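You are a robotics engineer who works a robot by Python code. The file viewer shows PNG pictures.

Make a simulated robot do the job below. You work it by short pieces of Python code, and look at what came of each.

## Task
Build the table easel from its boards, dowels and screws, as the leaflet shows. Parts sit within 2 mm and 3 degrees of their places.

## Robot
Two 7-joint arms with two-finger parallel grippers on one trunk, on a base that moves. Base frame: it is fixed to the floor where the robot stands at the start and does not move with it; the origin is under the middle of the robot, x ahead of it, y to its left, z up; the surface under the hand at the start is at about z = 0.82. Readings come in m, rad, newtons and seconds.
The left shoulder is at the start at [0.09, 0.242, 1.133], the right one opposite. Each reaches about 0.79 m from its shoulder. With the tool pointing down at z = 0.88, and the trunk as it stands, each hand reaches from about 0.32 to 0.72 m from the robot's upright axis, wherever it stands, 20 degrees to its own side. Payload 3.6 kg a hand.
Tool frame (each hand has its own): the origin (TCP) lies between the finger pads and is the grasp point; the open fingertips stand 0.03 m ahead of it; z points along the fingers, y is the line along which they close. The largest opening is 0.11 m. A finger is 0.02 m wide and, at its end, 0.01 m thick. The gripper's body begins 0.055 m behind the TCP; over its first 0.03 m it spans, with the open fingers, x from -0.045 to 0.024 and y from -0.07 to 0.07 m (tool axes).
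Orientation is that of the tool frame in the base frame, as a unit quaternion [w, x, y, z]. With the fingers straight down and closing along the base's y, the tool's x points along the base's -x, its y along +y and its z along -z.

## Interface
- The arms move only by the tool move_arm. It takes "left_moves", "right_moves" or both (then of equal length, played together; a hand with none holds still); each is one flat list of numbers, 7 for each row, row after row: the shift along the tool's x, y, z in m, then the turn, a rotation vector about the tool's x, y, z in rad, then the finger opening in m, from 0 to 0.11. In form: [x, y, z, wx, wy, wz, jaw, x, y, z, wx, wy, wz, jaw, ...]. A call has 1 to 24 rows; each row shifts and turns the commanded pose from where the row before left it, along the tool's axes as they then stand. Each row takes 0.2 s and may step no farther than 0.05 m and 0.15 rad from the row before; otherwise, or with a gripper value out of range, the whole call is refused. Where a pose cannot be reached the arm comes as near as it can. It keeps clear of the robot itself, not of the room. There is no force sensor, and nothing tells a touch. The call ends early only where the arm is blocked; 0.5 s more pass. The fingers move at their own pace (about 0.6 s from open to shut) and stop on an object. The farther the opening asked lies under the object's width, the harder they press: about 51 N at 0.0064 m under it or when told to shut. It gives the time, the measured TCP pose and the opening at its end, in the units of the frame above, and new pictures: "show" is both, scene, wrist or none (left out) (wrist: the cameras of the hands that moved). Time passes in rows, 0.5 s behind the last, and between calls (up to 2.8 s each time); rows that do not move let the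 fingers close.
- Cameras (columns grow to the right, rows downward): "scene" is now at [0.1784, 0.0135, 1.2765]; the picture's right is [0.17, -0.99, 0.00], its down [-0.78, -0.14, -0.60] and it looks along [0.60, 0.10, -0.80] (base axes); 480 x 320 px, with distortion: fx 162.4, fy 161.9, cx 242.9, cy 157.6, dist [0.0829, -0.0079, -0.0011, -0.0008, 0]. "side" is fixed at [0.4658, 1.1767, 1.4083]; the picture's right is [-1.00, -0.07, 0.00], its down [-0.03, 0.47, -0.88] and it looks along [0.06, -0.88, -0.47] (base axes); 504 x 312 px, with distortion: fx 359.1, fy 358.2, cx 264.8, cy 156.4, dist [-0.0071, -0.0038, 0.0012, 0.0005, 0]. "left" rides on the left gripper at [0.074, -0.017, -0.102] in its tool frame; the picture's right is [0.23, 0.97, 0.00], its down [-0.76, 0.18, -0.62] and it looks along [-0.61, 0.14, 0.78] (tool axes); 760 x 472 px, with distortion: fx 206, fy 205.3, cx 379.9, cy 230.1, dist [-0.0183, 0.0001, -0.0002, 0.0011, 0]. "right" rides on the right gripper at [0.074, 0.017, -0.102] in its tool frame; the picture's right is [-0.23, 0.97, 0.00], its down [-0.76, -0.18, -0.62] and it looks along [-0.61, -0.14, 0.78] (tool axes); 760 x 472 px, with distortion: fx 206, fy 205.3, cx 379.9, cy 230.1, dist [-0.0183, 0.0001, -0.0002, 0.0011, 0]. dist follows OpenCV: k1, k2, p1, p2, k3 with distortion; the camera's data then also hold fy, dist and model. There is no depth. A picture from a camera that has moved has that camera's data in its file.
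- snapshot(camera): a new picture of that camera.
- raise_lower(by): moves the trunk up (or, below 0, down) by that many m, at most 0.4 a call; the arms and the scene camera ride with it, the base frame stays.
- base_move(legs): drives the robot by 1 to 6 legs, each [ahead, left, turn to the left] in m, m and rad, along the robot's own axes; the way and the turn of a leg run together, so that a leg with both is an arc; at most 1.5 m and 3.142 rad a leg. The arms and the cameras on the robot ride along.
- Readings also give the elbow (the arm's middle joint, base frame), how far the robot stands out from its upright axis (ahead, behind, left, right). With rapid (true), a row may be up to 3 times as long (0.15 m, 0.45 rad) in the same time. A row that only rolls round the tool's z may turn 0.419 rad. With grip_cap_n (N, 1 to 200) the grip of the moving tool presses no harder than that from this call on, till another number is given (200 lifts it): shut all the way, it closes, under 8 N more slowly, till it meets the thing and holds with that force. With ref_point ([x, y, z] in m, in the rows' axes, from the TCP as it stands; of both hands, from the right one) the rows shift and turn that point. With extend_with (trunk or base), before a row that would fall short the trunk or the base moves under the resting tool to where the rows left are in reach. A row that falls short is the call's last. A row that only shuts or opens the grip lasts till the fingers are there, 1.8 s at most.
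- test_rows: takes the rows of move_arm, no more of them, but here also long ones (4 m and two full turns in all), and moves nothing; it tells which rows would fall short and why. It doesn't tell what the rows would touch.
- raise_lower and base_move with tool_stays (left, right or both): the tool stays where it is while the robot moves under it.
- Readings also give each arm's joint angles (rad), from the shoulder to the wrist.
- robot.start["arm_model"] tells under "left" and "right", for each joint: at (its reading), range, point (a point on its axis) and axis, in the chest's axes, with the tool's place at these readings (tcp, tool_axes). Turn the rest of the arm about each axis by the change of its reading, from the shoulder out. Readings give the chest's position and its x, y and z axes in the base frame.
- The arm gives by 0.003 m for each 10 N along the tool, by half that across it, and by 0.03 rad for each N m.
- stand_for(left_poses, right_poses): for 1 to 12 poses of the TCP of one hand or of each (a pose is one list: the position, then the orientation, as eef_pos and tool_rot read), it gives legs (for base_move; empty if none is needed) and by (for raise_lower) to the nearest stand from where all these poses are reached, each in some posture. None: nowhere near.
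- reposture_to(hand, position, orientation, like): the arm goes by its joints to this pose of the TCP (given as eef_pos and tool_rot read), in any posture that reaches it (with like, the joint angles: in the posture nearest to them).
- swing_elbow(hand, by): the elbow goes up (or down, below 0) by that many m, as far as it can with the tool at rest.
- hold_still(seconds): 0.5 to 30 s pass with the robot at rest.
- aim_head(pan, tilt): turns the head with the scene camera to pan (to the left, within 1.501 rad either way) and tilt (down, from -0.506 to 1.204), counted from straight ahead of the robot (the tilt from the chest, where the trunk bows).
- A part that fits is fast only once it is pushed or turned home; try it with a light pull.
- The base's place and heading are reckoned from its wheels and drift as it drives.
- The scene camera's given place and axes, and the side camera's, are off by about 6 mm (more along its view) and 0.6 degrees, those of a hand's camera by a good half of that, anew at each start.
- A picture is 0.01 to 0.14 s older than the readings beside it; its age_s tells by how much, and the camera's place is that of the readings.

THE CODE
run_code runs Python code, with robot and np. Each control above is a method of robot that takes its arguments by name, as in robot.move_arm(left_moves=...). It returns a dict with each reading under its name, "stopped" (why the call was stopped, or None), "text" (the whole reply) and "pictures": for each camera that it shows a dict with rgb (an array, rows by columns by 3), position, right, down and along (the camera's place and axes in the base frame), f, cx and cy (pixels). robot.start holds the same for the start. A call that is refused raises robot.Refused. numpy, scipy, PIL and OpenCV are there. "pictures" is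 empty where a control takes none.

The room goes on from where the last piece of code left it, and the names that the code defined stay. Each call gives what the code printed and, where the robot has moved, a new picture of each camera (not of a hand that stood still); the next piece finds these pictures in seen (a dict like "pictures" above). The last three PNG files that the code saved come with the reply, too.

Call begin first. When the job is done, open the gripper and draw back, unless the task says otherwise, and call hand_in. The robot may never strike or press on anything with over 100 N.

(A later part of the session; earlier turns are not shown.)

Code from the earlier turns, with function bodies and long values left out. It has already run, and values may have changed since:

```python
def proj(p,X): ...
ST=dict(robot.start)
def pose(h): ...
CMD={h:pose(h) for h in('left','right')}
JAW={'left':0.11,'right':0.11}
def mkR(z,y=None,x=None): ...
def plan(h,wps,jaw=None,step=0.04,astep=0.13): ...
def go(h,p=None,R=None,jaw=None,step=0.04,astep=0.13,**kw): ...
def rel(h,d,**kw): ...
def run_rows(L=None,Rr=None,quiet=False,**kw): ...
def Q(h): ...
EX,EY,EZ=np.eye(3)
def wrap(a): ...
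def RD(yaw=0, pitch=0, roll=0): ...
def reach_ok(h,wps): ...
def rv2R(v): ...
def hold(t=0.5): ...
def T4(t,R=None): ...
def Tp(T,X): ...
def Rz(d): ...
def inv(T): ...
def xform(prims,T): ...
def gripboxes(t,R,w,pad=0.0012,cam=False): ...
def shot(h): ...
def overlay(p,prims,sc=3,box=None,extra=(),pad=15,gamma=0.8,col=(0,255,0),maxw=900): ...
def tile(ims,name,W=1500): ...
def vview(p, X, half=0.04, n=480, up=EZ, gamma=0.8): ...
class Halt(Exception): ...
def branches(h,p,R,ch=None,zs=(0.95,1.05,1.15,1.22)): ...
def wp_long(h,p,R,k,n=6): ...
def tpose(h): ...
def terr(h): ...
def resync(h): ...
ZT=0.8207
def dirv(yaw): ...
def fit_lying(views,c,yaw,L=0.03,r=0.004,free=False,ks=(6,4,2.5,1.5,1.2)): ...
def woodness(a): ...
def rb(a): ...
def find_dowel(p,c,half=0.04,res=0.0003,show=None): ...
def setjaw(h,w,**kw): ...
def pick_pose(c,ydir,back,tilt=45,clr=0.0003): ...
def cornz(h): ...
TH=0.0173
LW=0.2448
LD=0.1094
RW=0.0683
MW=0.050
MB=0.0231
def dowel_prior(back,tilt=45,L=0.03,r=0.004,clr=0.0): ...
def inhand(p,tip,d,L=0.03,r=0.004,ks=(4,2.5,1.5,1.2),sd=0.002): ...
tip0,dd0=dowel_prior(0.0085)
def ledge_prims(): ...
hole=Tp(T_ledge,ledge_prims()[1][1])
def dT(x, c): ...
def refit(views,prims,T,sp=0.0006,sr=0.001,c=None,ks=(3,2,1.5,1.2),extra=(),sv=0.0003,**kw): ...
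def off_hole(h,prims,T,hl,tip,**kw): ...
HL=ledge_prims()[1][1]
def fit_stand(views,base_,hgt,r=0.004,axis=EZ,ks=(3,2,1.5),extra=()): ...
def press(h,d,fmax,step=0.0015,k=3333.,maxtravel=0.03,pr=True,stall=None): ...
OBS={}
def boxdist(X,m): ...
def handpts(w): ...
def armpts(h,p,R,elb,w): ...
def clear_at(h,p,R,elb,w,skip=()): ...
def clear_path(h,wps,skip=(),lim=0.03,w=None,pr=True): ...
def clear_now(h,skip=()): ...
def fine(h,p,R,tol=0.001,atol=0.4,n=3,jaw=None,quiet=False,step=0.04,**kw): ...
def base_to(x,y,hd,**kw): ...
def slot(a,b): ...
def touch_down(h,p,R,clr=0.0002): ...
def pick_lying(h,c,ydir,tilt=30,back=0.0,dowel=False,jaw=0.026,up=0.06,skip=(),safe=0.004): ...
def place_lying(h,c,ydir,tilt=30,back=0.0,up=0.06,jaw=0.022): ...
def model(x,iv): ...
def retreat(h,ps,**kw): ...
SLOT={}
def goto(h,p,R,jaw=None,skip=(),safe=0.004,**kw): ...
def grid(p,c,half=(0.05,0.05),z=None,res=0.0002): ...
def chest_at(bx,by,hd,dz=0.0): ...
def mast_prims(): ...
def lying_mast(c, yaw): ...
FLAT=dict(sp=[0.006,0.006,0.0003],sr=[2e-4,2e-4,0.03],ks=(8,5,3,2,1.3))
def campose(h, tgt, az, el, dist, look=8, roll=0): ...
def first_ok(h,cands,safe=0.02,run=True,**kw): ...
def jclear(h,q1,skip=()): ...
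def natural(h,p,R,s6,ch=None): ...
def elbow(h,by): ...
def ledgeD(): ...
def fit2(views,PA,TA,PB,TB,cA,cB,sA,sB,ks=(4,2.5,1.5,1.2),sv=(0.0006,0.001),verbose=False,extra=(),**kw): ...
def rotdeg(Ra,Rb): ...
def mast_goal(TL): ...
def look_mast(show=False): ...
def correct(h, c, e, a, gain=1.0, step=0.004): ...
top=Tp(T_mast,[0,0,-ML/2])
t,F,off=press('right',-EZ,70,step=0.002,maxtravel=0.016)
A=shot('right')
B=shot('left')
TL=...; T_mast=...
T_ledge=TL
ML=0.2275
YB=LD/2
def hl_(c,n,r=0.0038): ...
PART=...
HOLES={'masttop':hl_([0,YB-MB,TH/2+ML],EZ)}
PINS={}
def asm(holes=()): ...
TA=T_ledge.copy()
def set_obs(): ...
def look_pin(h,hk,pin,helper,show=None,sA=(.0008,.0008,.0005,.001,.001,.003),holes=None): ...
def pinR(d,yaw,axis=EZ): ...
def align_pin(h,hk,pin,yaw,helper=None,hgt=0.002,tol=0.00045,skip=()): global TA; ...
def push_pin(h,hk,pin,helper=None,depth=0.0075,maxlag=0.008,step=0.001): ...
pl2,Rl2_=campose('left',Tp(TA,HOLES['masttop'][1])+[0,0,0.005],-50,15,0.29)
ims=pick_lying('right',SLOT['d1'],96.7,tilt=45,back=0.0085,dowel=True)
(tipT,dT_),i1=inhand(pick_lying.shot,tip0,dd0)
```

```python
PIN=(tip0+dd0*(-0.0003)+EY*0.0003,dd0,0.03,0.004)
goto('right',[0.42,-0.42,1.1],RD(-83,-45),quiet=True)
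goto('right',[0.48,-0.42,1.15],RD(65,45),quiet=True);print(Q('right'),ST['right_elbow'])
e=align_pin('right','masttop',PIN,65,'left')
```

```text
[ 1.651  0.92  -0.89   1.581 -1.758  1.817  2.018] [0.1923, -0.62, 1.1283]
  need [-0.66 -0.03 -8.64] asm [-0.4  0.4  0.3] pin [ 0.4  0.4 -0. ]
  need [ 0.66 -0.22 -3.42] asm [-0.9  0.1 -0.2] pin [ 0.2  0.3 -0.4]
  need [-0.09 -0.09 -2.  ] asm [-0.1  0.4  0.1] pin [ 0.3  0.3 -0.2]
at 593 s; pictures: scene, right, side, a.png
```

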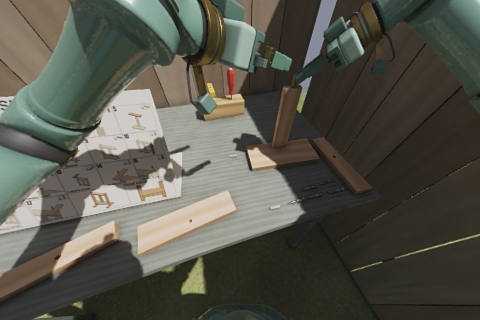

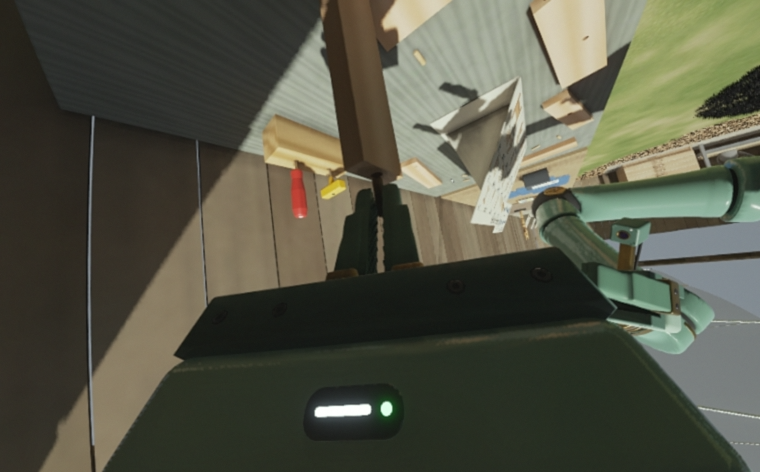

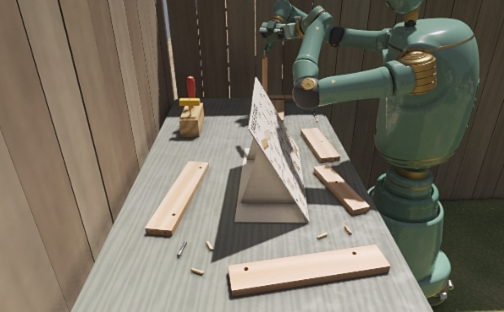

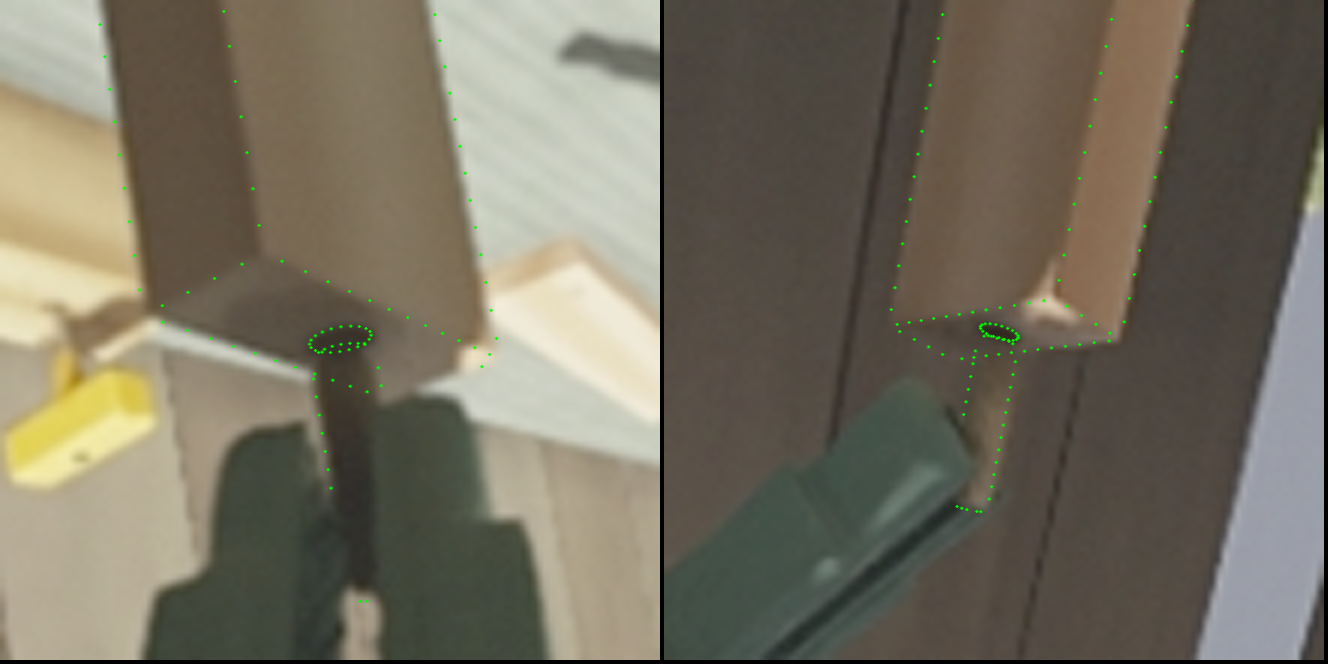

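```python
def give(R,F): # displacement of the aim that yields force F (N) at the TCP
    z=R[:,2];return 0.00015*F+0.00015*z*(z@F)
def push_pin(h,hk,pin,helper=None,depth=0.0075,maxF=36,step=0.001,gate=0.0012):
    n=TA[:3,:3]@HOLES[hk][2];e,lag0,_,v=look_pin(h,hk,pin,helper);d0=e@n;log=[];c0=CMD[h][0].copy();R=CMD[h][1];g=give(R,-n);cn=-g@n;glat=g+n*cn;F=0;s_=0
    for i in range(45):
        s_+=step;go(h,c0-n*s_+glat*max(F,0),quiet=True,check=False)
        e,lag,_,v=look_pin(h,hk,pin,helper,show='b.png');dep=e@n;F=(s_-(dep-d0))/cn;log.append((round(dep*1000,1),round(F)))
        if dep>depth or F>maxF or (F>13 and dep<gate):break
    print('  push (depth,N)',[(float(a),int(b)) for a,b in log],'lat',((e-n*dep)*1000).round(1))
    push_pin.rest=c0-n*(dep-d0);return dep,F
dep,F=push_pin('right','masttop',PIN,'left')
```

```text
push (depth,N) [(-2.1, 5), (-0.5, 2), (0.1, 4), (0.9, 5), (1.5, 6), (1.7, 10), (1.6, 15), (1.7, 19), (3.5, 16), (4.1, 17), (4.8, 18), (5.0, 22), (5.5, 24), (5.9, 27), (5.9, 31), (6.7, 32), (6.8, 36)] lat [ 0.3 -0.7 -0. ]
at 600 s; pictures: scene, right, side, b.png
```

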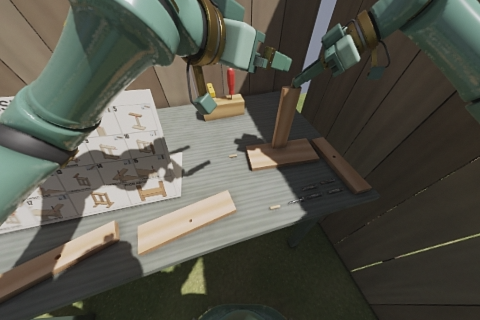

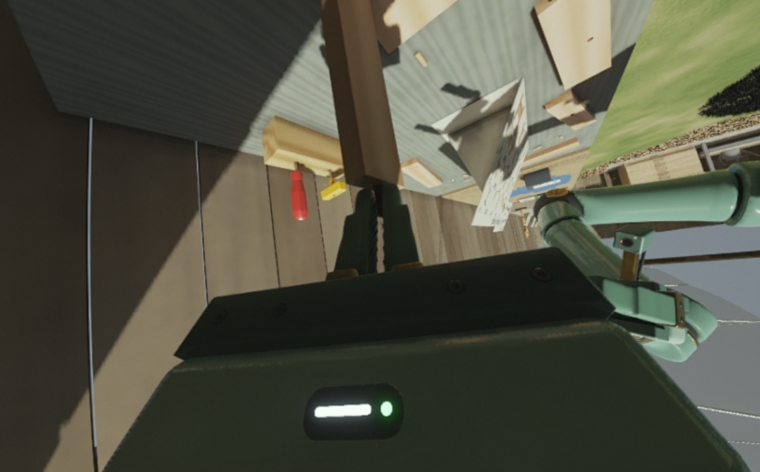

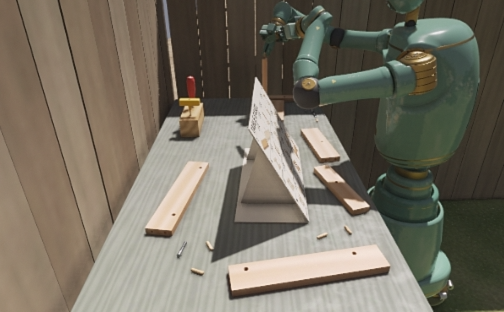

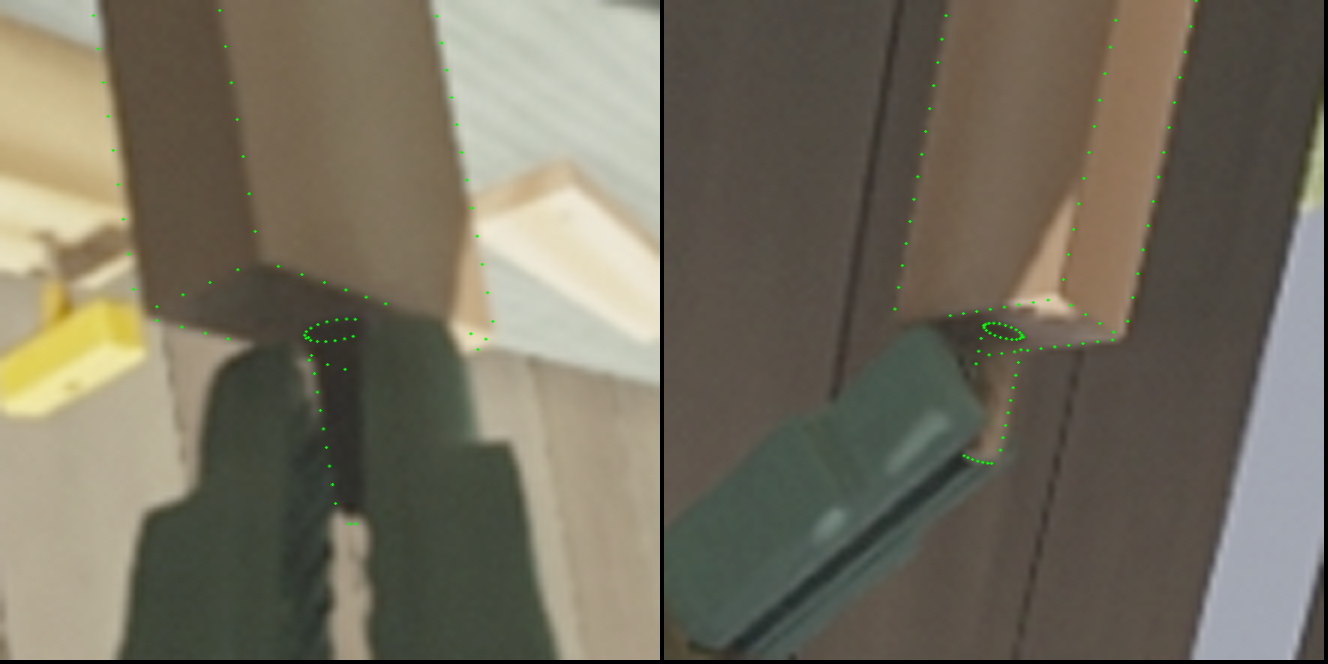

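```python
def let_go(h,jaw=0.02,back=0.02,up=0.012):
    go(h,push_pin.rest-[0,0,0.0003],quiet=True,check=False,step=0.005);setjaw(h,0.012);setjaw(h,jaw)
    go(h,CMD[h][0]-CMD[h][1][:,2]*back+[0,0,up],quiet=True,step=0.01,check=False)
def press(h,d,fmax,step=0.0018,k=3333.,maxtravel=0.03,pr=True,zhome=None,extraF=10):
    d=np.array(d,float);d/=np.linalg.norm(d);t0=tpose(h)[0];off=(CMD[h][0]-t0)@d;log=[];Fh=None;c0=CMD[h][0].copy()
    t=t0
    for i in range(60):
        lat=(t0-t);lat-=d*(lat@d);lat=lat*0.4 if np.linalg.norm(lat)>0.001 else lat*0
        if np.linalg.norm((CMD[h][0]+lat-c0)-d*((CMD[h][0]+lat-c0)@d))>0.004: lat*=0
        rel(h,d*step+lat,quiet=True,check=False);t=tpose(h)[0];F=((CMD[h][0]-t)@d-off)*k;log.append((round((t-t0)@d*1000,1),round(F)))
        if zhome is not None and Fh is None and t[2]<zhome+0.0006:Fh=F
        if F>fmax or (t-t0)@d>maxtravel or (Fh is not None and F>Fh+extraF):break
    if pr:print('  press (mm,N)',[(float(a),int(b)) for a,b in log],'end',t,'drift',((t-t0)[:2]*1000).round(1))
    go(h,t0+d*((t-t0)@d)+(c0-t0),quiet=True,check=False,step=0.008);go(h,c0-d*0.01,quiet=True,check=False,step=0.01)
    return t,F
def press_at(h,pt,yaw,fmax,expect,gap=0.003,pre=0.04,maxtravel=None,**kw):
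    R=RD(yaw,0);pt=np.array(pt,float)
    goto(h,pt+[0,0,0.03+pre],R,jaw=0.0,quiet=True);fine(h,pt+[0,0,0.03+gap],R,skip=('asm',),quiet=True,step=0.012)
    t,F=press(h,-EZ,fmax,maxtravel=maxtravel or gap+expect+0.003,zhome=pt[2]+0.03-expect,**kw)
    print('  sank %.1f mm of %.1f expected, %.0f N'%((pt[2]+0.03-t[2])*1000,expect*1000,F));return t,F
let_go('right');hw=Tp(TA,HOLES['masttop'][1]);x,im=fit_stand([shot('right'),shot('left')],hw,0.03-dep)
rel('right',[0,0,0.02],quiet=True)
t,F=press_at('right',hw+[0,0,x[2]],75,78,x[2]-0.012);print('proud',t[2]-0.03-hw[2])
x,im2=fit_stand([shot('left')],hw,0.012);tile(im+im2,'a.png')
```

```text
fit: pts [(38, 38), (37, 38)] med px 0.27
  stand [ 0.0515 -0.1411 22.1749  0.4306 -0.0075] [0.2172 0.1592 0.1873 0.3428 0.255 ]
  press (mm,N) [(2.2, -1), (3.3, 1), (2.7, 9), (2.6, 15), (3.5, 18), (3.7, 24), (5.2, 25), (6.1, 28), (6.7, 32), (7.1, 36), (9.0, 36), (9.8, 39), (10.7, 42), (11.3, 46), (12.7, 48), (11.7, 57), (13.7, 56), (13.8, 62), (14.1, 67)] end [ 0.5777 -0.3395  1.1067] drift [-0.8  1. ]
  sank 10.8 mm of 10.2 expected, 67 N
proud 0.011399011467028597
 fit: pts [(38, 38)] med px 0.26
  stand [-0.1899 -0.3872 12.2977 -0.5302 -0.2224] [0.3715 0.3315 0.2433 0.5235 0.4698]
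at 618 s; pictures: scene, right, side, a.png
```

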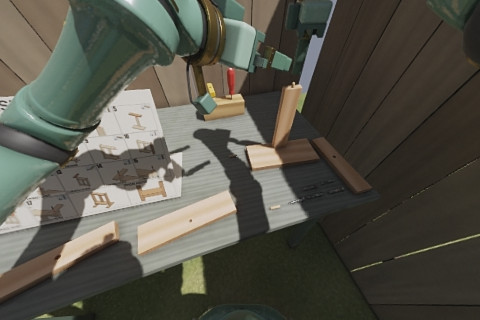

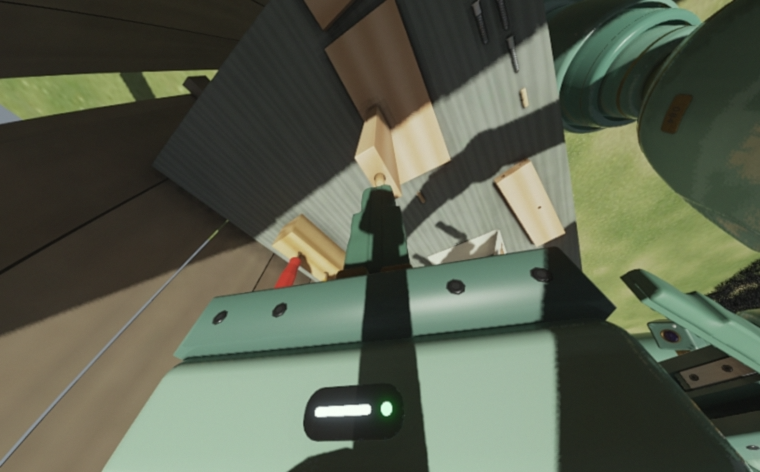

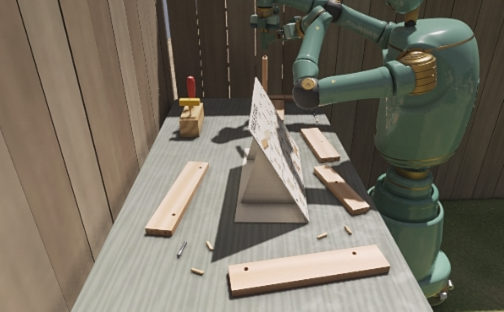

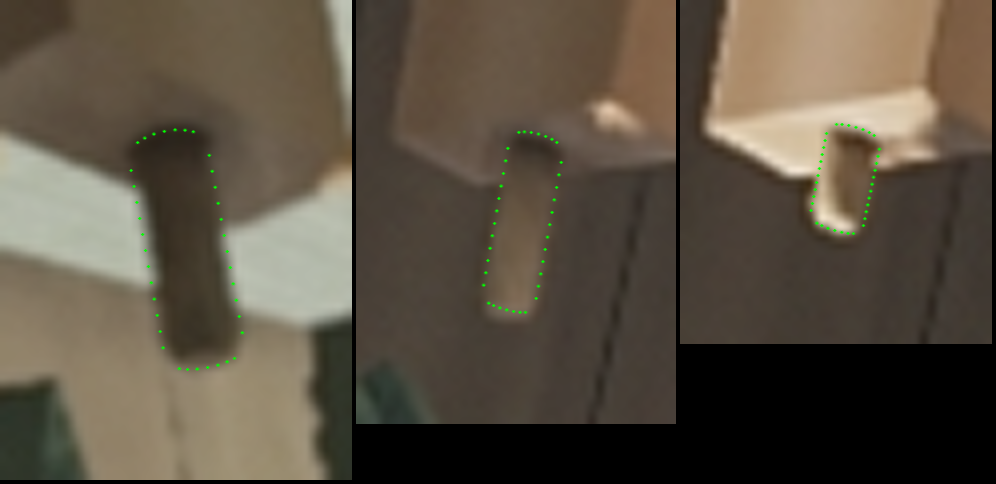

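```python
PINS['masttop']=('cyl',HOLES['masttop'][1],HOLES['masttop'][1]+[0,0,0.012],0.004)
RHL=np.array([0,RW/2-MB,-TH/2])
def rail_prims(): return [('box',np.eye(4),(LW,RW,TH)),hl_(RHL,-EZ)]
goto('right',[0.47,-0.45,1.17],RD(150,0),quiet=True)
goto('right',[0.38,-0.45,1.08],RD(270,-50),jaw=0.095,quiet=True)
yb=dirv(195.2);T_r=T4([0.353,-0.019,ZT+TH/2],np.array([np.cross(yb,-EZ),yb,-EZ]).T)
g=np.array([0.353,-0.019,ZT+0.032])+dirv(-74.8)*0.055
first_ok('left',[[([0.42,-0.13,1.05],RD(-60,30)),(g+[0,0,0.06],RD(-74.8,0))]],safe=0.015);A=shot('left');print(Q('left'),ST['left_elbow'])
T_r=refit([A],rail_prims(),T_r,**FLAT);print(refit.x,T_r[:3,3]);tile([overlay(A,refit.pr[0],maxw=700)],'a.png')
```

```text
ok, clearance 0.042
left at [ 0.3651 -0.0752  0.9118] w 0.11 err mm [-2.3 -3.1 -0.9] deg [-0.13  0.39 -0.18]
[ 1.548  0.548 -1.449  2.189  2.128 -2.072  1.182] [0.3979, 0.2108, 1.0744]
 fit: pts [(100, 101)] med px 0.09
[ 0.0006 -0.0019 -0.     -0.      0.      0.0044] [ 0.3536 -0.0209  0.8293]
at 628 s; pictures: scene, right, left, side, a.png
```

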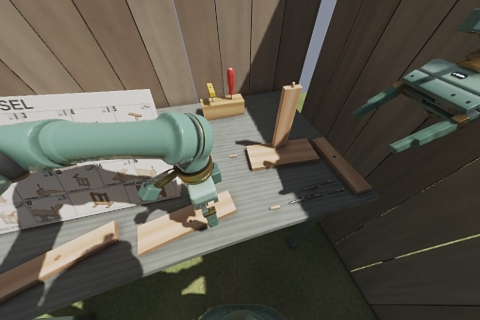

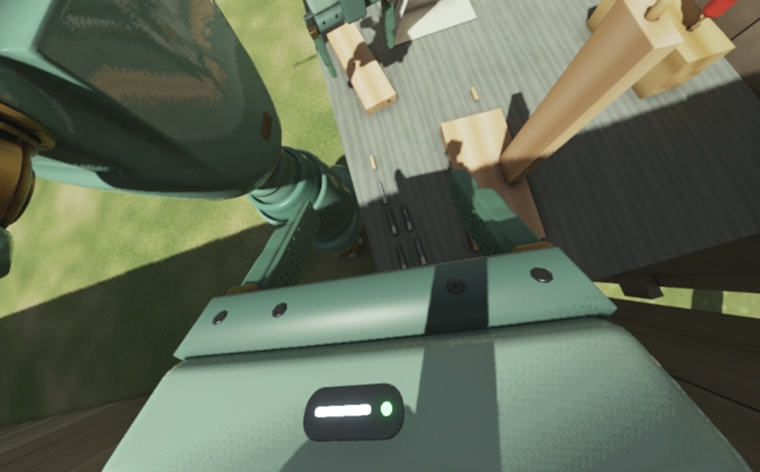

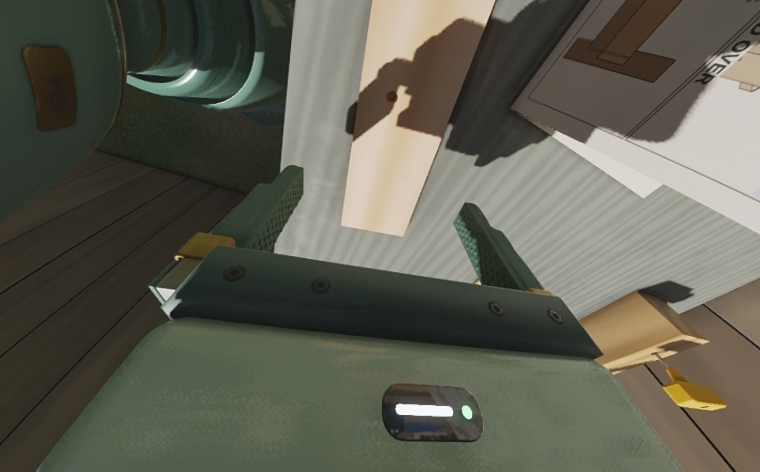

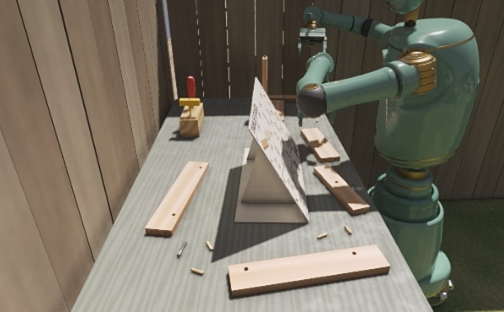

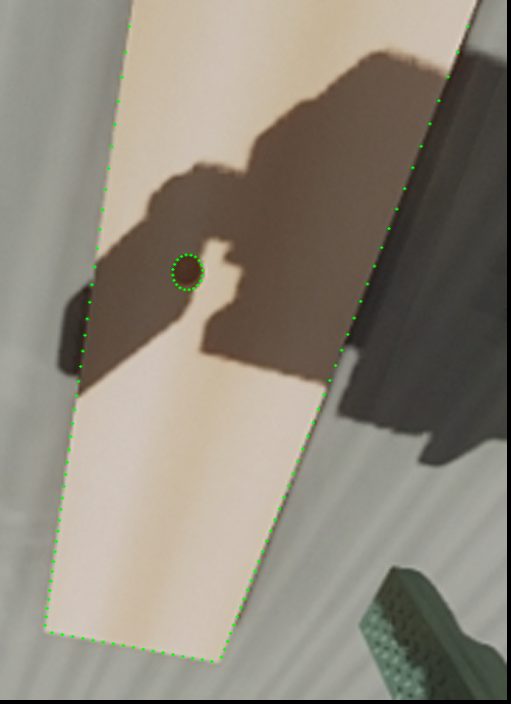

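```python
def grab_flat(h,prims,T,offx,yawtool,jaw,clr=0.002,safe=0.008):
    # tool down over a flat board whose frame T has x along its length
    ax=T[:3,0].copy();yw=np.degrees(np.arctan2(ax[1],ax[0]))
    if abs(wrap(np.radians(yw-yawtool)))>np.pi/2: yw+=180
    g=T[:3,3]+dirv(yw)*offx;g[2]=ZT+0.03+clr;R=RD(yw,0)
    fine(h,g+[0,0,0.028],R,jaw=jaw,safe=safe,tol=0.0015,n=2);go(h,g,R,step=0.01,quiet=True,check=False);setjaw(h,0.0)
    B=shot(h);T2=refit([B],prims,T,sp=[0.002,0.002,0.0003],sr=[3e-4,3e-4,0.015]);print('  width',ST[h+'_width'],'moved',refit.x*1000)
    return inv(T4(*B['T']))@T2
G_rl=grab_flat('left',rail_prims(),T_r,0.055,-74.8,0.09);print(G_rl)
rel('left',[0,0,0.07],quiet=True)
first_ok('left',[[([0.41,-0.13,1.0],RD(-85,35)),([0.41,-0.15,1.07],RD(-90,90))]],safe=0.015);print(Q('left'),ST['left_elbow'])
Tr=T4(*tpose('left'))@G_rl;print(Tr)
Rh=mkR(-Tr[:3,2],x=Tr[:3,0]*np.sign(Tr[2,0]));ph=Tr[:3,3]-Rh[:,2]*(0.03-TH/2+0.002);print(ph)
goto('right',ph-Rh[:,2]*0.06,Rh,jaw=0.095,quiet=True);print(Q('right'),ST['right_elbow'])
A=shot('right');B=shot('left');Tr=refit([A,B],rail_prims(),T4(*B['T'])@G_rl,sp=0.001,sr=0.006);print(refit.x*1000)
tile([overlay(A,refit.pr[0],maxw=700),overlay(B,refit.pr[1],maxw=700)],'a.png')
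```

```text
left fine err [ 1.  -1.4  1.2] 0.30 deg iters 1
 fit: pts [(23, 62)] med px 0.10
  width 0.0677 moved [ 1.4646  1.465   0.0038 -0.0014  0.0008  0.1782]
[[-1.      0.0035  0.0021  0.0571]
 [-0.0035 -1.     -0.0001 -0.0007]
 [ 0.0021 -0.0002  1.      0.0258]
 [ 0.      0.      0.      1.    ]]
clear -0.005
Traceback (most recent call last):
  File "code93", line 12, in <module>
    first_ok('left',[[([0.41,-0.13,1.0],RD(-85,35)),([0.41,-0.15,1.07],RD(-90,90))]],safe=0.015);print(Q('left'),ST['left_elbow'])
    ~~~~~~~~^^^^^^^^^^^^^^^^^^^^^^^^^^^^^^^^^^^^^^^^^^^^^^^^^^^^^^^^^^^^^^^^^^^^^^^^^^^^^^^^^^^^
  File "code76", line 17, in first_ok
    raise Halt('no way')
Halt: no way
at 633 s; pictures: scene, left, side
```

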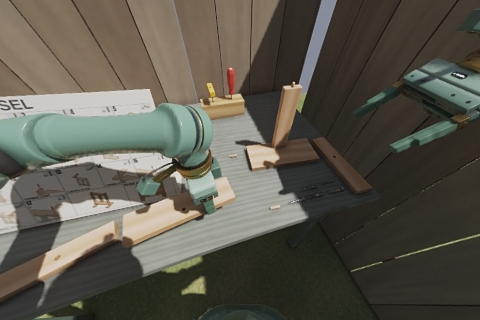

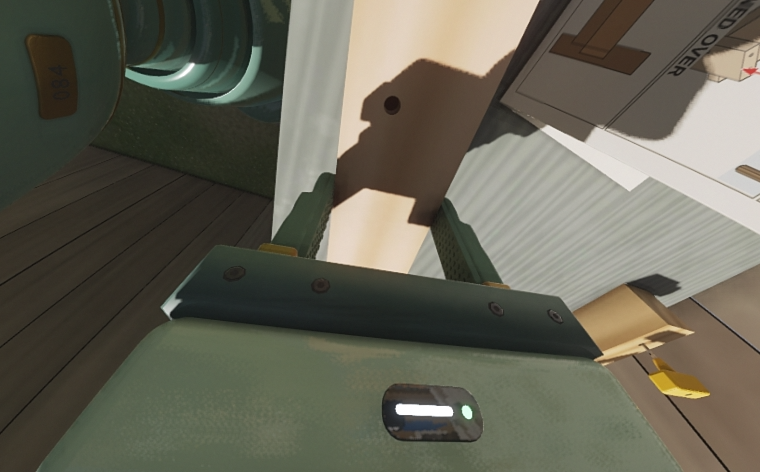

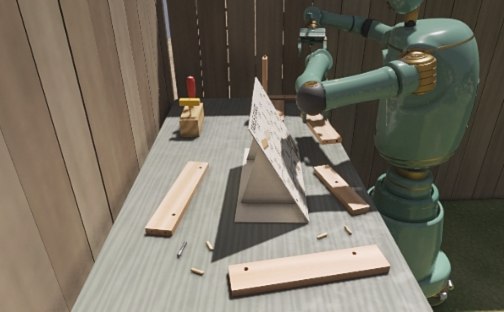

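```python
clear_path('left',[([0.41,-0.13,1.0],RD(-85,35)),([0.41,-0.15,1.07],RD(-90,90))],lim=0.05);print(Q('left'),ST['left_elbow'])
for yw in(-90,-75,-60):
    print(yw);branches('left',[0.42,-0.17,1.07],RD(yw,90))
```

```text
near {'leaflet': (0.042, 'fore', [0.41, -0.13, 1.0]), 'table': (-0.005, 'fore', [0.41, -0.15, 1.07])}
[ 1.573  0.546 -1.435  2.176  2.159 -2.084  1.187] [0.4007, 0.2134, 1.0799]
-90
  s6 1 mg 0.36 [ 0.57 -0.03 -0.16  2.15 -2.3   1.62  2.07] elb [0.24 0.09 0.85]
  s6 1 mg 0.36 [ 0.71  0.4  -0.47  2.15 -1.91  1.04  2.35] elb [0.29 0.2  0.89]
  s6 1 mg 0.36 [ 1.04  0.74 -0.93  2.15 -1.48  0.48  2.45] elb [0.33 0.28 0.98]
  s6 1 mg 0.36 [ 1.66  0.86 -1.66  2.15  0.6   0.17  0.72] elb [0.36 0.3  1.11]
  s6 -1 mg 0.36 [ 0.57 -0.03 -0.16  2.15  1.81 -1.62 -0.1 ] elb [0.24 0.09 0.85]
  s6 -1 mg 0.36 [ 0.71  0.4  -0.47  2.15  1.79 -1.04 -0.23] elb [0.29 0.2  0.89]
  s6 -1 mg 0.36 [ 1.04  0.74 -0.93  2.15  1.9  -0.48 -0.44] elb [0.33 0.28 0.98]
  s6 -1 mg 0.36 [ 1.66  0.86 -1.66  2.15 -2.45 -0.17 -2.34] elb [0.36 0.3  1.11]
-75
  s6 1 mg 0.19 [ 0.44 -0.19 -0.15  2.32 -2.67  1.63  2.11] elb [0.19 0.04 0.84]
  s6 1 mg 0.19 [ 0.56  0.25 -0.4   2.32 -2.42  1.11  2.59] elb [0.25 0.17 0.86]
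  s6 1 mg 0.19 [ 1.03  0.76 -0.99  2.32 -2.59  0.47 -2.77] elb [0.33 0.29 0.98]
  s6 1 mg 0.19 [ 1.69  0.86 -1.73  2.32  2.51  0.41 -1.32] elb [0.36 0.3  1.11]
  s6 -1 mg 0.19 [ 0.44 -0.19 -0.15  2.32  1.45 -1.63 -0.05] elb [0.19 0.04 0.84]
  s6 -1 mg 0.19 [ 0.56  0.25 -0.4   2.32  1.32 -1.11  0.06] elb [0.25 0.17 0.86]
  s6 -1 mg 0.19 [ 0.84  0.64 -0.78  2.32  1.04 -0.63  0.34] elb [0.31 0.26 0.94]
  s6 -1 mg 0.19 [ 1.41  0.86 -1.41  2.32  0.06 -0.35  1.42] elb [0.35 0.3  1.06]
-60
  s6 1 mg 0.07 [ 1.36  0.77 -1.41  2.44  2.76  0.88 -2.  ] elb [0.36 0.28 1.04]
  s6 1 mg 0.07 [ 1.99  0.69 -2.07  2.44  2.39  1.07 -1.4 ] elb [0.39 0.26 1.18]
  s6 1 mg 0.06 [-1.05  2.5   0.97  2.44  2.34  1.12 -1.3 ] elb [0.39 0.25 1.2 ]
  s6 1 mg 0.06 [ 2.4   0.37 -2.51  2.44  2.17  1.38 -1.  ] elb [0.37 0.18 1.29]
  s6 -1 mg 0.07 [ 0.31 -0.3  -0.26  2.44  1.03 -1.52 -0.05] elb [0.15 0.02 0.84]
  s6 -1 mg 0.07 [ 0.47  0.15 -0.47  2.44  0.85 -1.18  0.3 ] elb [0.22 0.14 0.84]
  s6 -1 mg 0.07 [ 0.77  0.53 -0.8   2.44  0.53 -0.93  0.81] elb [0.29 0.23 0.91]
  s6 -1 mg 0.07 [ 1.29  0.76 -1.35  2.44  0.12 -0.87  1.53] elb [0.36 0.28 1.03]
at 633 s; pictures: none, as the robot has not moved
```

```python
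def arm_clear(h):
    p,R=pose(h);X,r,lab=armpts(h,p,R,np.array(ST[h+'_elbow']),ST[h+'_width']);m=np.array([l!='hand' for l in lab]);X,r=X[m],r[m];out={}
    for k,bs in OBS.items(): out[k]=float((np.min([boxdist(X,b) for b in bs if b[0]=='box'],0)-r).min())
    k=min(out,key=out.get);return out[k],k
def guarded(h,wps,jaw=None,chunk=3,lim=0.02,step=0.035,astep=0.12):
    rows=plan(h,wps,jaw,step,astep)
    for i in range(0,len(rows),chunk):
        r=run_rows(L=rows[i:i+chunk],quiet=True) if h=='left' else run_rows(Rr=rows[i:i+chunk],quiet=True)
        if r['bad']: raise Halt('ended early')
        c,k=arm_clear(h)
        if ST[h+'_elbow'][2]<0.98 and ST[h+'_elbow'][0]>0.15: elbow(h,1.03-ST[h+'_elbow'][2]);c,k=arm_clear(h)
        if c<lim: raise Halt('arm near %s %.3f'%(k,c))
    print(h,'at',pose(h)[0],Q(h),'elb',ST[h+'_elbow'],'clear %.3f %s'%(c,k))
wps=[([0.41,-0.13,1.02],RD(-85,30)),([0.42,-0.16,1.1],RD(-88,68))];print(reach_ok('left',wps))
guarded('left',wps)
Tr=T4(*tpose('left'))@G_rl
Rh=mkR(-Tr[:3,2],x=Tr[:3,0]*np.sign(Tr[2,0]));ph=Tr[:3,3]-Rh[:,2]*(0.03-TH/2+0.002);print(ph,Rh[:,2])
print(reach_ok('right',[(ph-Rh[:,2]*0.06,Rh),(ph,Rh)]));branches('right',ph,Rh)
```

```text
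(True, 'every row is in reach')
elbow [0.3669, 0.2592, 1.0269] [ 1.264  0.679 -0.82   2.173  1.812 -1.093  0.239] None {} (array([4. , 1. , 3.1]), array([-0.03, -0.08,  0.23]))
left at [ 0.4242 -0.1591  1.1027] [ 1.264  0.679 -0.82   2.173  1.812 -1.093  0.239] elb [0.3669, 0.2592, 1.0269] clear 0.066 leaflet
[ 0.4243 -0.1832  1.0317] [-0.0365  0.9259  0.3759]
(True, 'every row is in reach')
  s6 1 mg 0.82 [ 1.09  0.62 -1.2   1.7  -0.3   1.02 -2.18] elb [ 0.21 -0.55  0.97]
  s6 1 mg 0.80 [ 0.75  0.4  -0.66  1.7  -0.97  1.19 -1.76] elb [ 0.18 -0.49  0.89]
  s6 1 mg 0.46 [ 0.58  0.06 -0.26  1.7  -1.56  1.58 -1.62] elb [ 0.16 -0.39  0.85]
  s6 1 mg 0.29 [ 1.56  0.64 -1.85  1.7   0.28  1.16 -2.71] elb [ 0.25 -0.56  1.07]
  s6 -1 mg 0.66 [ 1.61  0.63 -1.91  1.7  -2.16 -1.19  1.03] elb [ 0.26 -0.56  1.08]
  s6 -1 mg 0.38 [ 0.56 -0.02 -0.18  1.7   2.48 -1.67  2.53] elb [ 0.16 -0.37  0.85]
  s6 -1 mg 0.12 [ 0.7   0.34 -0.57  1.7   2.74 -1.25  2.12] elb [ 0.17 -0.47  0.88]
  s6 -1 mg 0.11 [ 1.96  0.41 -2.45  1.7  -1.57 -1.58  0.89] elb [ 0.3  -0.51  1.17]
at 638 s; pictures: scene, left, side
```

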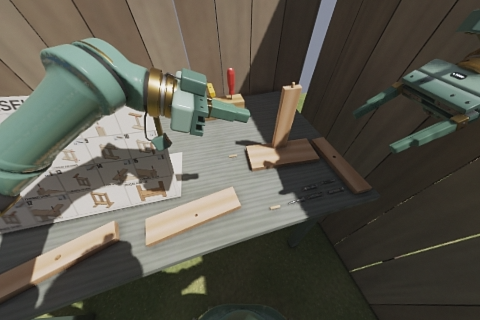

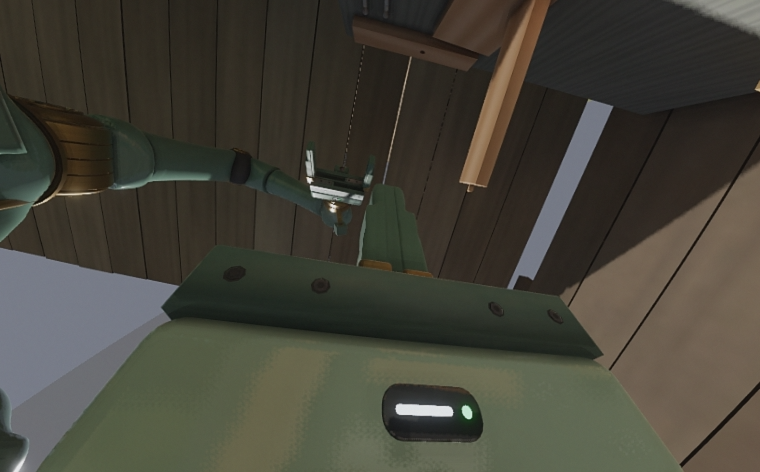

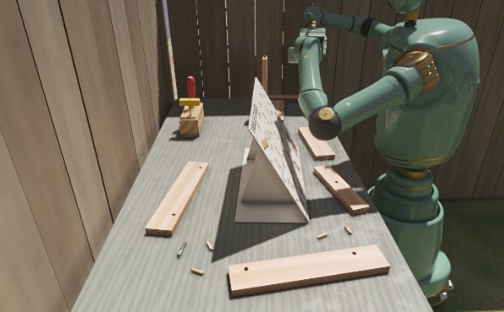

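```python
print(ST['left_width'],JAW)
guarded('left',[([0.41,-0.13,1.02],RD(-85,30)),([0.375,-0.07,0.95],RD(-75,0))],jaw=0.1)
A=shot('left');T_old=T_r.copy()
tile([grid(A,[0.36,-0.03],(0.1,0.16),z=ZT+TH,res=0.0004),A['rgb']],'a.png',1600)
```

```text
0.0 {'left': 0.0, 'right': 0.095}
left at [ 0.3805 -0.0673  0.9519] [ 1.817  0.579 -1.592  2.166  2.21  -1.89   1.044] elb [0.4013, 0.2202, 1.1449] clear 0.093 leaflet
at 641 s; pictures: scene, left, side, a.png
```

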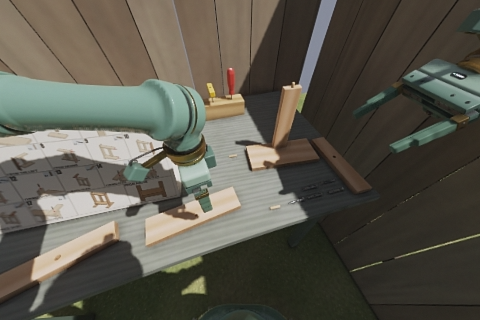

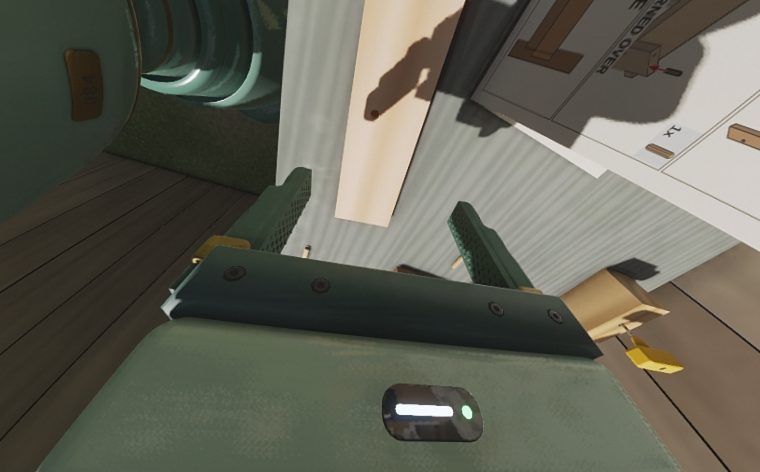

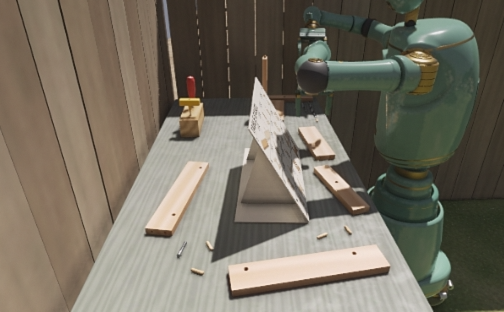

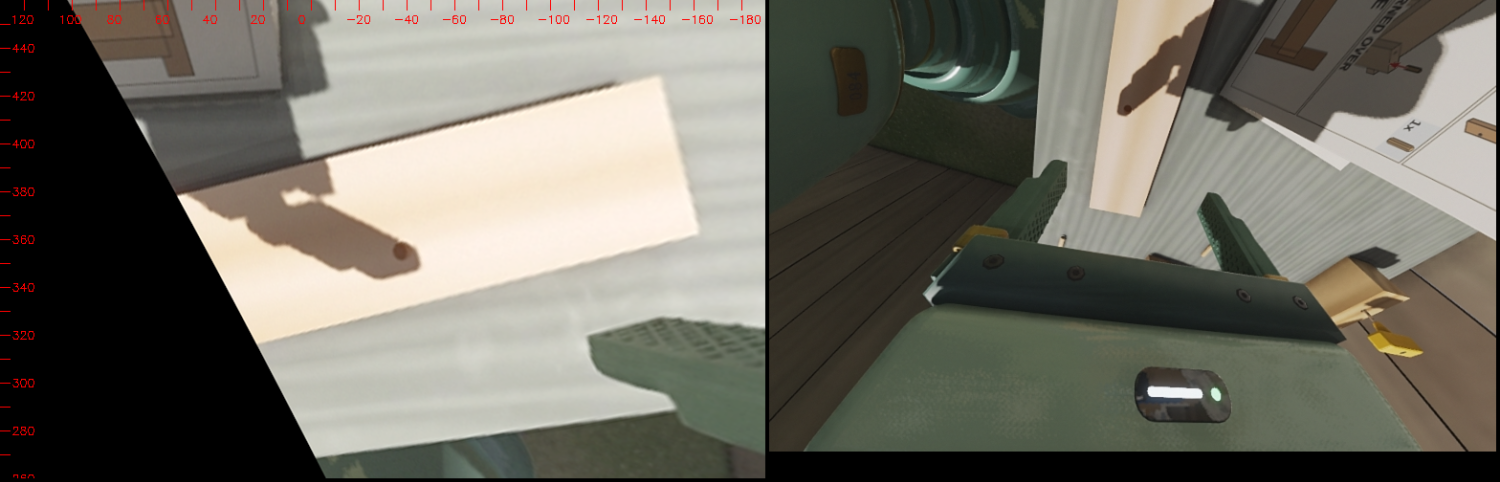

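```python
yb=dirv(193.6);T_r=T4([0.366,-0.0355,ZT+TH/2],np.array([np.cross(yb,-EZ),yb,-EZ]).T)
T_r=refit([A],rail_prims(),T_r,**FLAT);print(T_r[:3,3])
resync('left')
G_rl=grab_flat('left',rail_prims(),T_r,0.055,-76,0.09,clr=0.001);print(G_rl[:3,3],cornz('left'))
def chk(h,prims,G,sr=0.03,sp=0.002):
    B=shot(h);T0=T4(*B['T'])@G;T2=refit([B],prims,T0,sp=sp,sr=sr,c=B['T'][0]+B['T'][1][:,2]*0.022,ks=(6,3,2,1.3),verbose=False);R=B['T'][1]
    print('   t',ST['time'],'w',ST[h+'_width'],'slip mm',(R.T@refit.x[:3]*1000).round(1),'deg',np.degrees(R.T@refit.x[3:6]).round(2));return overlay(B,refit.pr[0],maxw=450)
ims=[chk('left',rail_prims(),G_rl)]
rel('left',[0,0,0.015],quiet=True);ims.append(chk('left',rail_prims(),G_rl))
for i in range(3): hold(3);ims.append(chk('left',rail_prims(),G_rl))
tile(ims,'a.png')
```

```text
fit: pts [(110, 111)] med px 0.07
[ 0.366  -0.0353  0.8293]
left fine err [ 0.3 -2.3  1.2] 0.27 deg iters 1
 fit: pts [(62, 64)] med px 0.10
  width 0.0678 moved [ 0.4569  1.0143 -0.0641 -0.0095 -0.0066 -1.7758]
[0.0564 0.0002 0.0252] 0.0037195251919918126
   t 644.9 w 0.0678 slip mm [-0.1 -0.   0.2] deg [-0.75 -0.11  0.03]
   t 645.6 w 0.0678 slip mm [-0.1 -0.   0.2] deg [-0.56 -0.12  0.04]
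   t 648.6 w 0.0678 slip mm [-0.1 -0.   0.2] deg [-0.54 -0.1   0.04]
   t 651.6 w 0.0678 slip mm [-0.  -0.   0.1] deg [-0.46 -0.12  0.04]
   t 654.6 w 0.0678 slip mm [-0.1 -0.   0.3] deg [-0.88 -0.14  0.04]
at 655 s; pictures: scene, left, side, a.png
```

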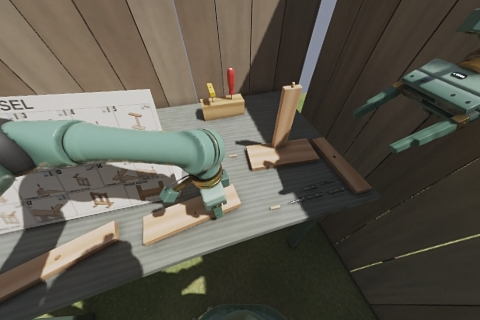

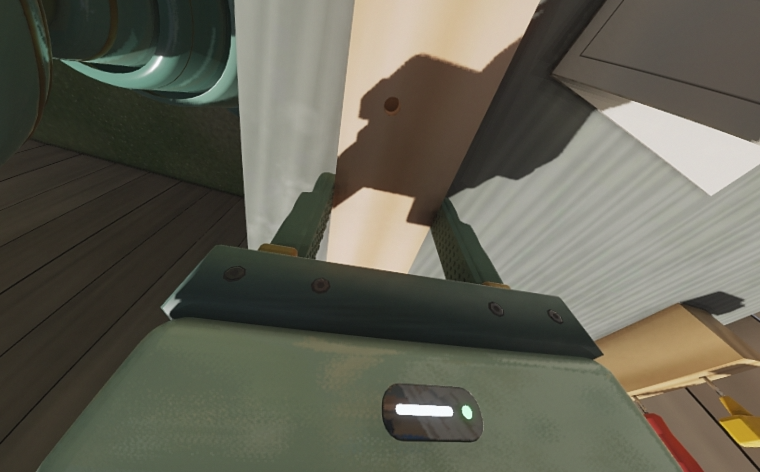

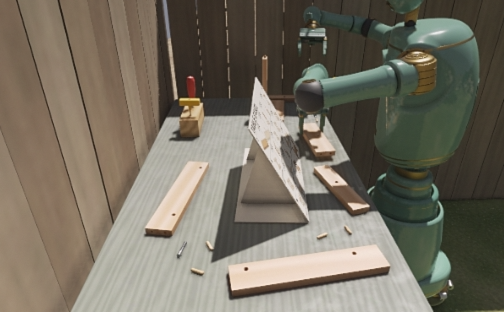

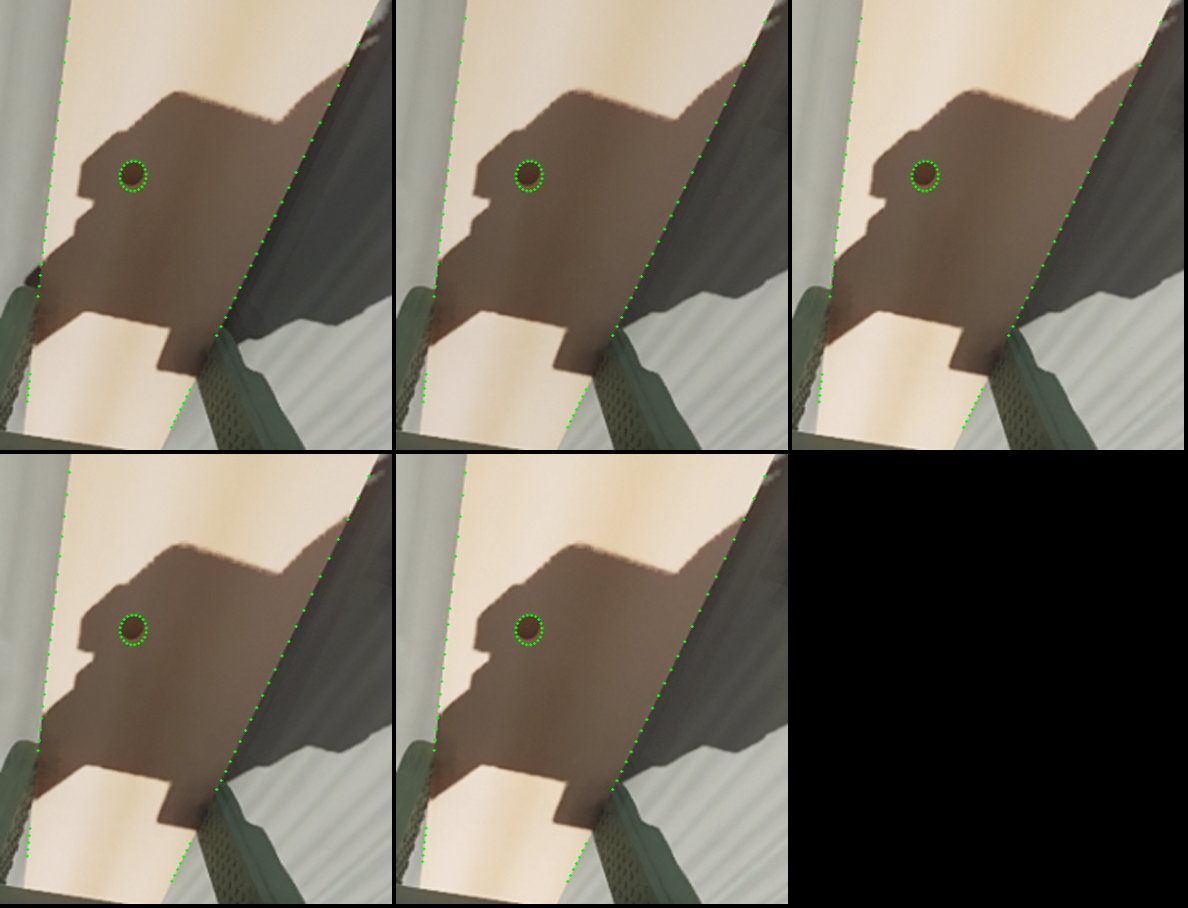

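```python
rel('left',[0,0,0.03],quiet=True,step=0.015);chk('left',rail_prims(),G_rl)
rows=plan('left',[([0.41,-0.13,1.0],RD(-85,28))],step=0.02,astep=0.08);print(len(rows),rows[0])
for row in rows:
    r=run_rows(L=[row],quiet=True);im=chk('left',rail_prims(),G_rl)
    if ST['left_width']<0.06 or r['bad']:break
print(Q('left'),ST['left_elbow']);tile([im],'a.png')
```

```text
t 655.3 w 0.0678 slip mm [-0.2  0.1 -0.5] deg [ 1.38 -0.11  0.03]
7 [np.float64(-0.006790797740396177), np.float64(0.0028297417775262172), np.float64(-0.01475714285714283), np.float64(0.005489694807447522), np.float64(-0.06966805959878766), np.float64(0.02201796326464122), 0.0]
   t 656.0 w 0.0678 slip mm [-0.2  0.  -0.4] deg [ 1.24 -0.12  0.03]
   t 656.5 w 0.0678 slip mm [-0.2  0.  -0.4] deg [ 1.21 -0.12  0.02]
   t 657.2 w 0.0678 slip mm [-0.1  0.1 -0.3] deg [ 1.32 -0.02  0.01]
   t 657.8 w 0.0678 slip mm [-0.1  0.  -0.3] deg [ 1.09 -0.18  0.04]
   t 658.3 w 0.0678 slip mm [-0.2  0.  -0.6] deg [ 1.32 -0.29  0.03]
   t 658.8 w 0.0678 slip mm [-0.   0.  -0.3] deg [ 0.5  -0.28  0.02]
   t 659.4 w 0.0678 slip mm [-0.4  0.1 -0.1] deg [ 0.28 -0.2  -0.01]
[ 1.593  0.632 -1.246  2.136  1.969 -1.613  0.637] [0.3957, 0.2386, 1.0964]
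at 659 s; pictures: scene, left, side, a.png
```

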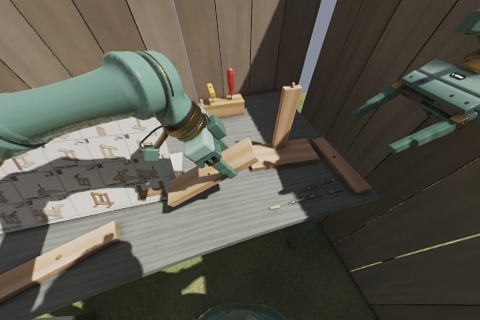

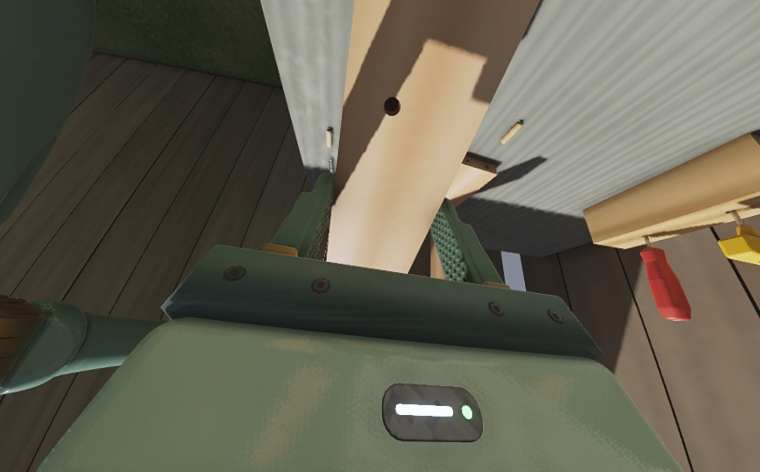

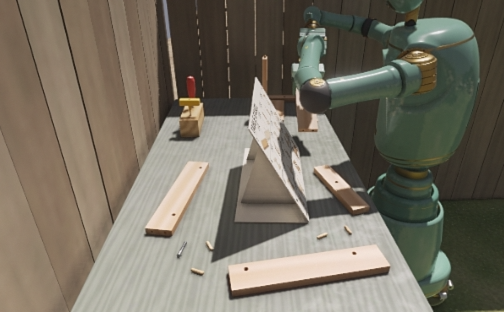

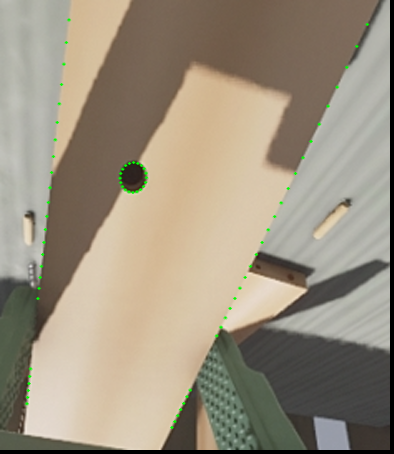

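```python
def slow(h,wps,jaw=None,wmin=None,lim=0.02,step=0.025,astep=0.08,chunk=2):
    rows=plan(h,wps,jaw,step,astep);w0=ST[h+'_width']
    for i in range(0,len(rows),chunk):
        r=run_rows(L=rows[i:i+chunk],quiet=True) if h=='left' else run_rows(Rr=rows[i:i+chunk],quiet=True)
        if r['bad']: raise Halt('ended early')
        if jaw is None and abs(ST[h+'_width']-w0)>0.002: raise Halt('width changed %.4f at row %d'%(ST[h+'_width'],i))
        c,k=arm_clear(h)
        if c<lim: raise Halt('arm near %s %.3f'%(k,c))
    print(h,'at',pose(h)[0],Q(h),'elb',ST[h+'_elbow'],'clear %.3f %s'%(c,k),'w',ST[h+'_width'])
slow('left',[([0.42,-0.16,1.1],RD(-88,68))]);chk('left',rail_prims(),G_rl)
Tr=T4(*tpose('left'))@G_rl
Rh=mkR(-Tr[:3,2],x=Tr[:3,0]*np.sign(Tr[2,0]));ph=Tr[:3,3]-Rh[:,2]*(0.03-TH/2);print(ph,Rh[:,2])
slow('right',[(ph-Rh[:,2]*0.06,Rh)],jaw=0.095,chunk=4)
A=shot('right');B=shot('left');Tr=refit([A,B],rail_prims(),T4(*B['T'])@G_rl,sp=0.001,sr=0.006);print(refit.x*1000)
tile([overlay(A,refit.pr[0],maxw=700),overlay(B,refit.pr[1],maxw=700)],'a.png')
```

```text
left at [ 0.4181 -0.1588  1.0992] [ 1.264  0.682 -0.831  2.192  1.798 -1.084  0.248] elb [0.3654, 0.2597, 1.0269] clear 0.067 leaflet w 0.0678
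   t 663.5 w 0.0678 slip mm [-0.2  0.1 -0.3] deg [ 1.1  -0.11 -0.03]
[ 0.4189 -0.1825  1.0303] [-0.0329  0.9268  0.374 ]
right at [ 0.4195 -0.238   1.0062] [ 1.077  0.742 -1.236  1.655 -0.298  1.203 -2.309] elb [0.1885, -0.5749, 0.9813] clear 0.066 table w 0.0946
 fit: pts [(79, 81), (63, 64)] med px 0.18
[ 0.3725 -0.0227 -0.0064 -0.6518  2.6604  0.3066  0.3645  0.0934  0.0334 -0.331  -0.0954 -0.034 ]
at 668 s; pictures: scene, right, left, side, a.png
```

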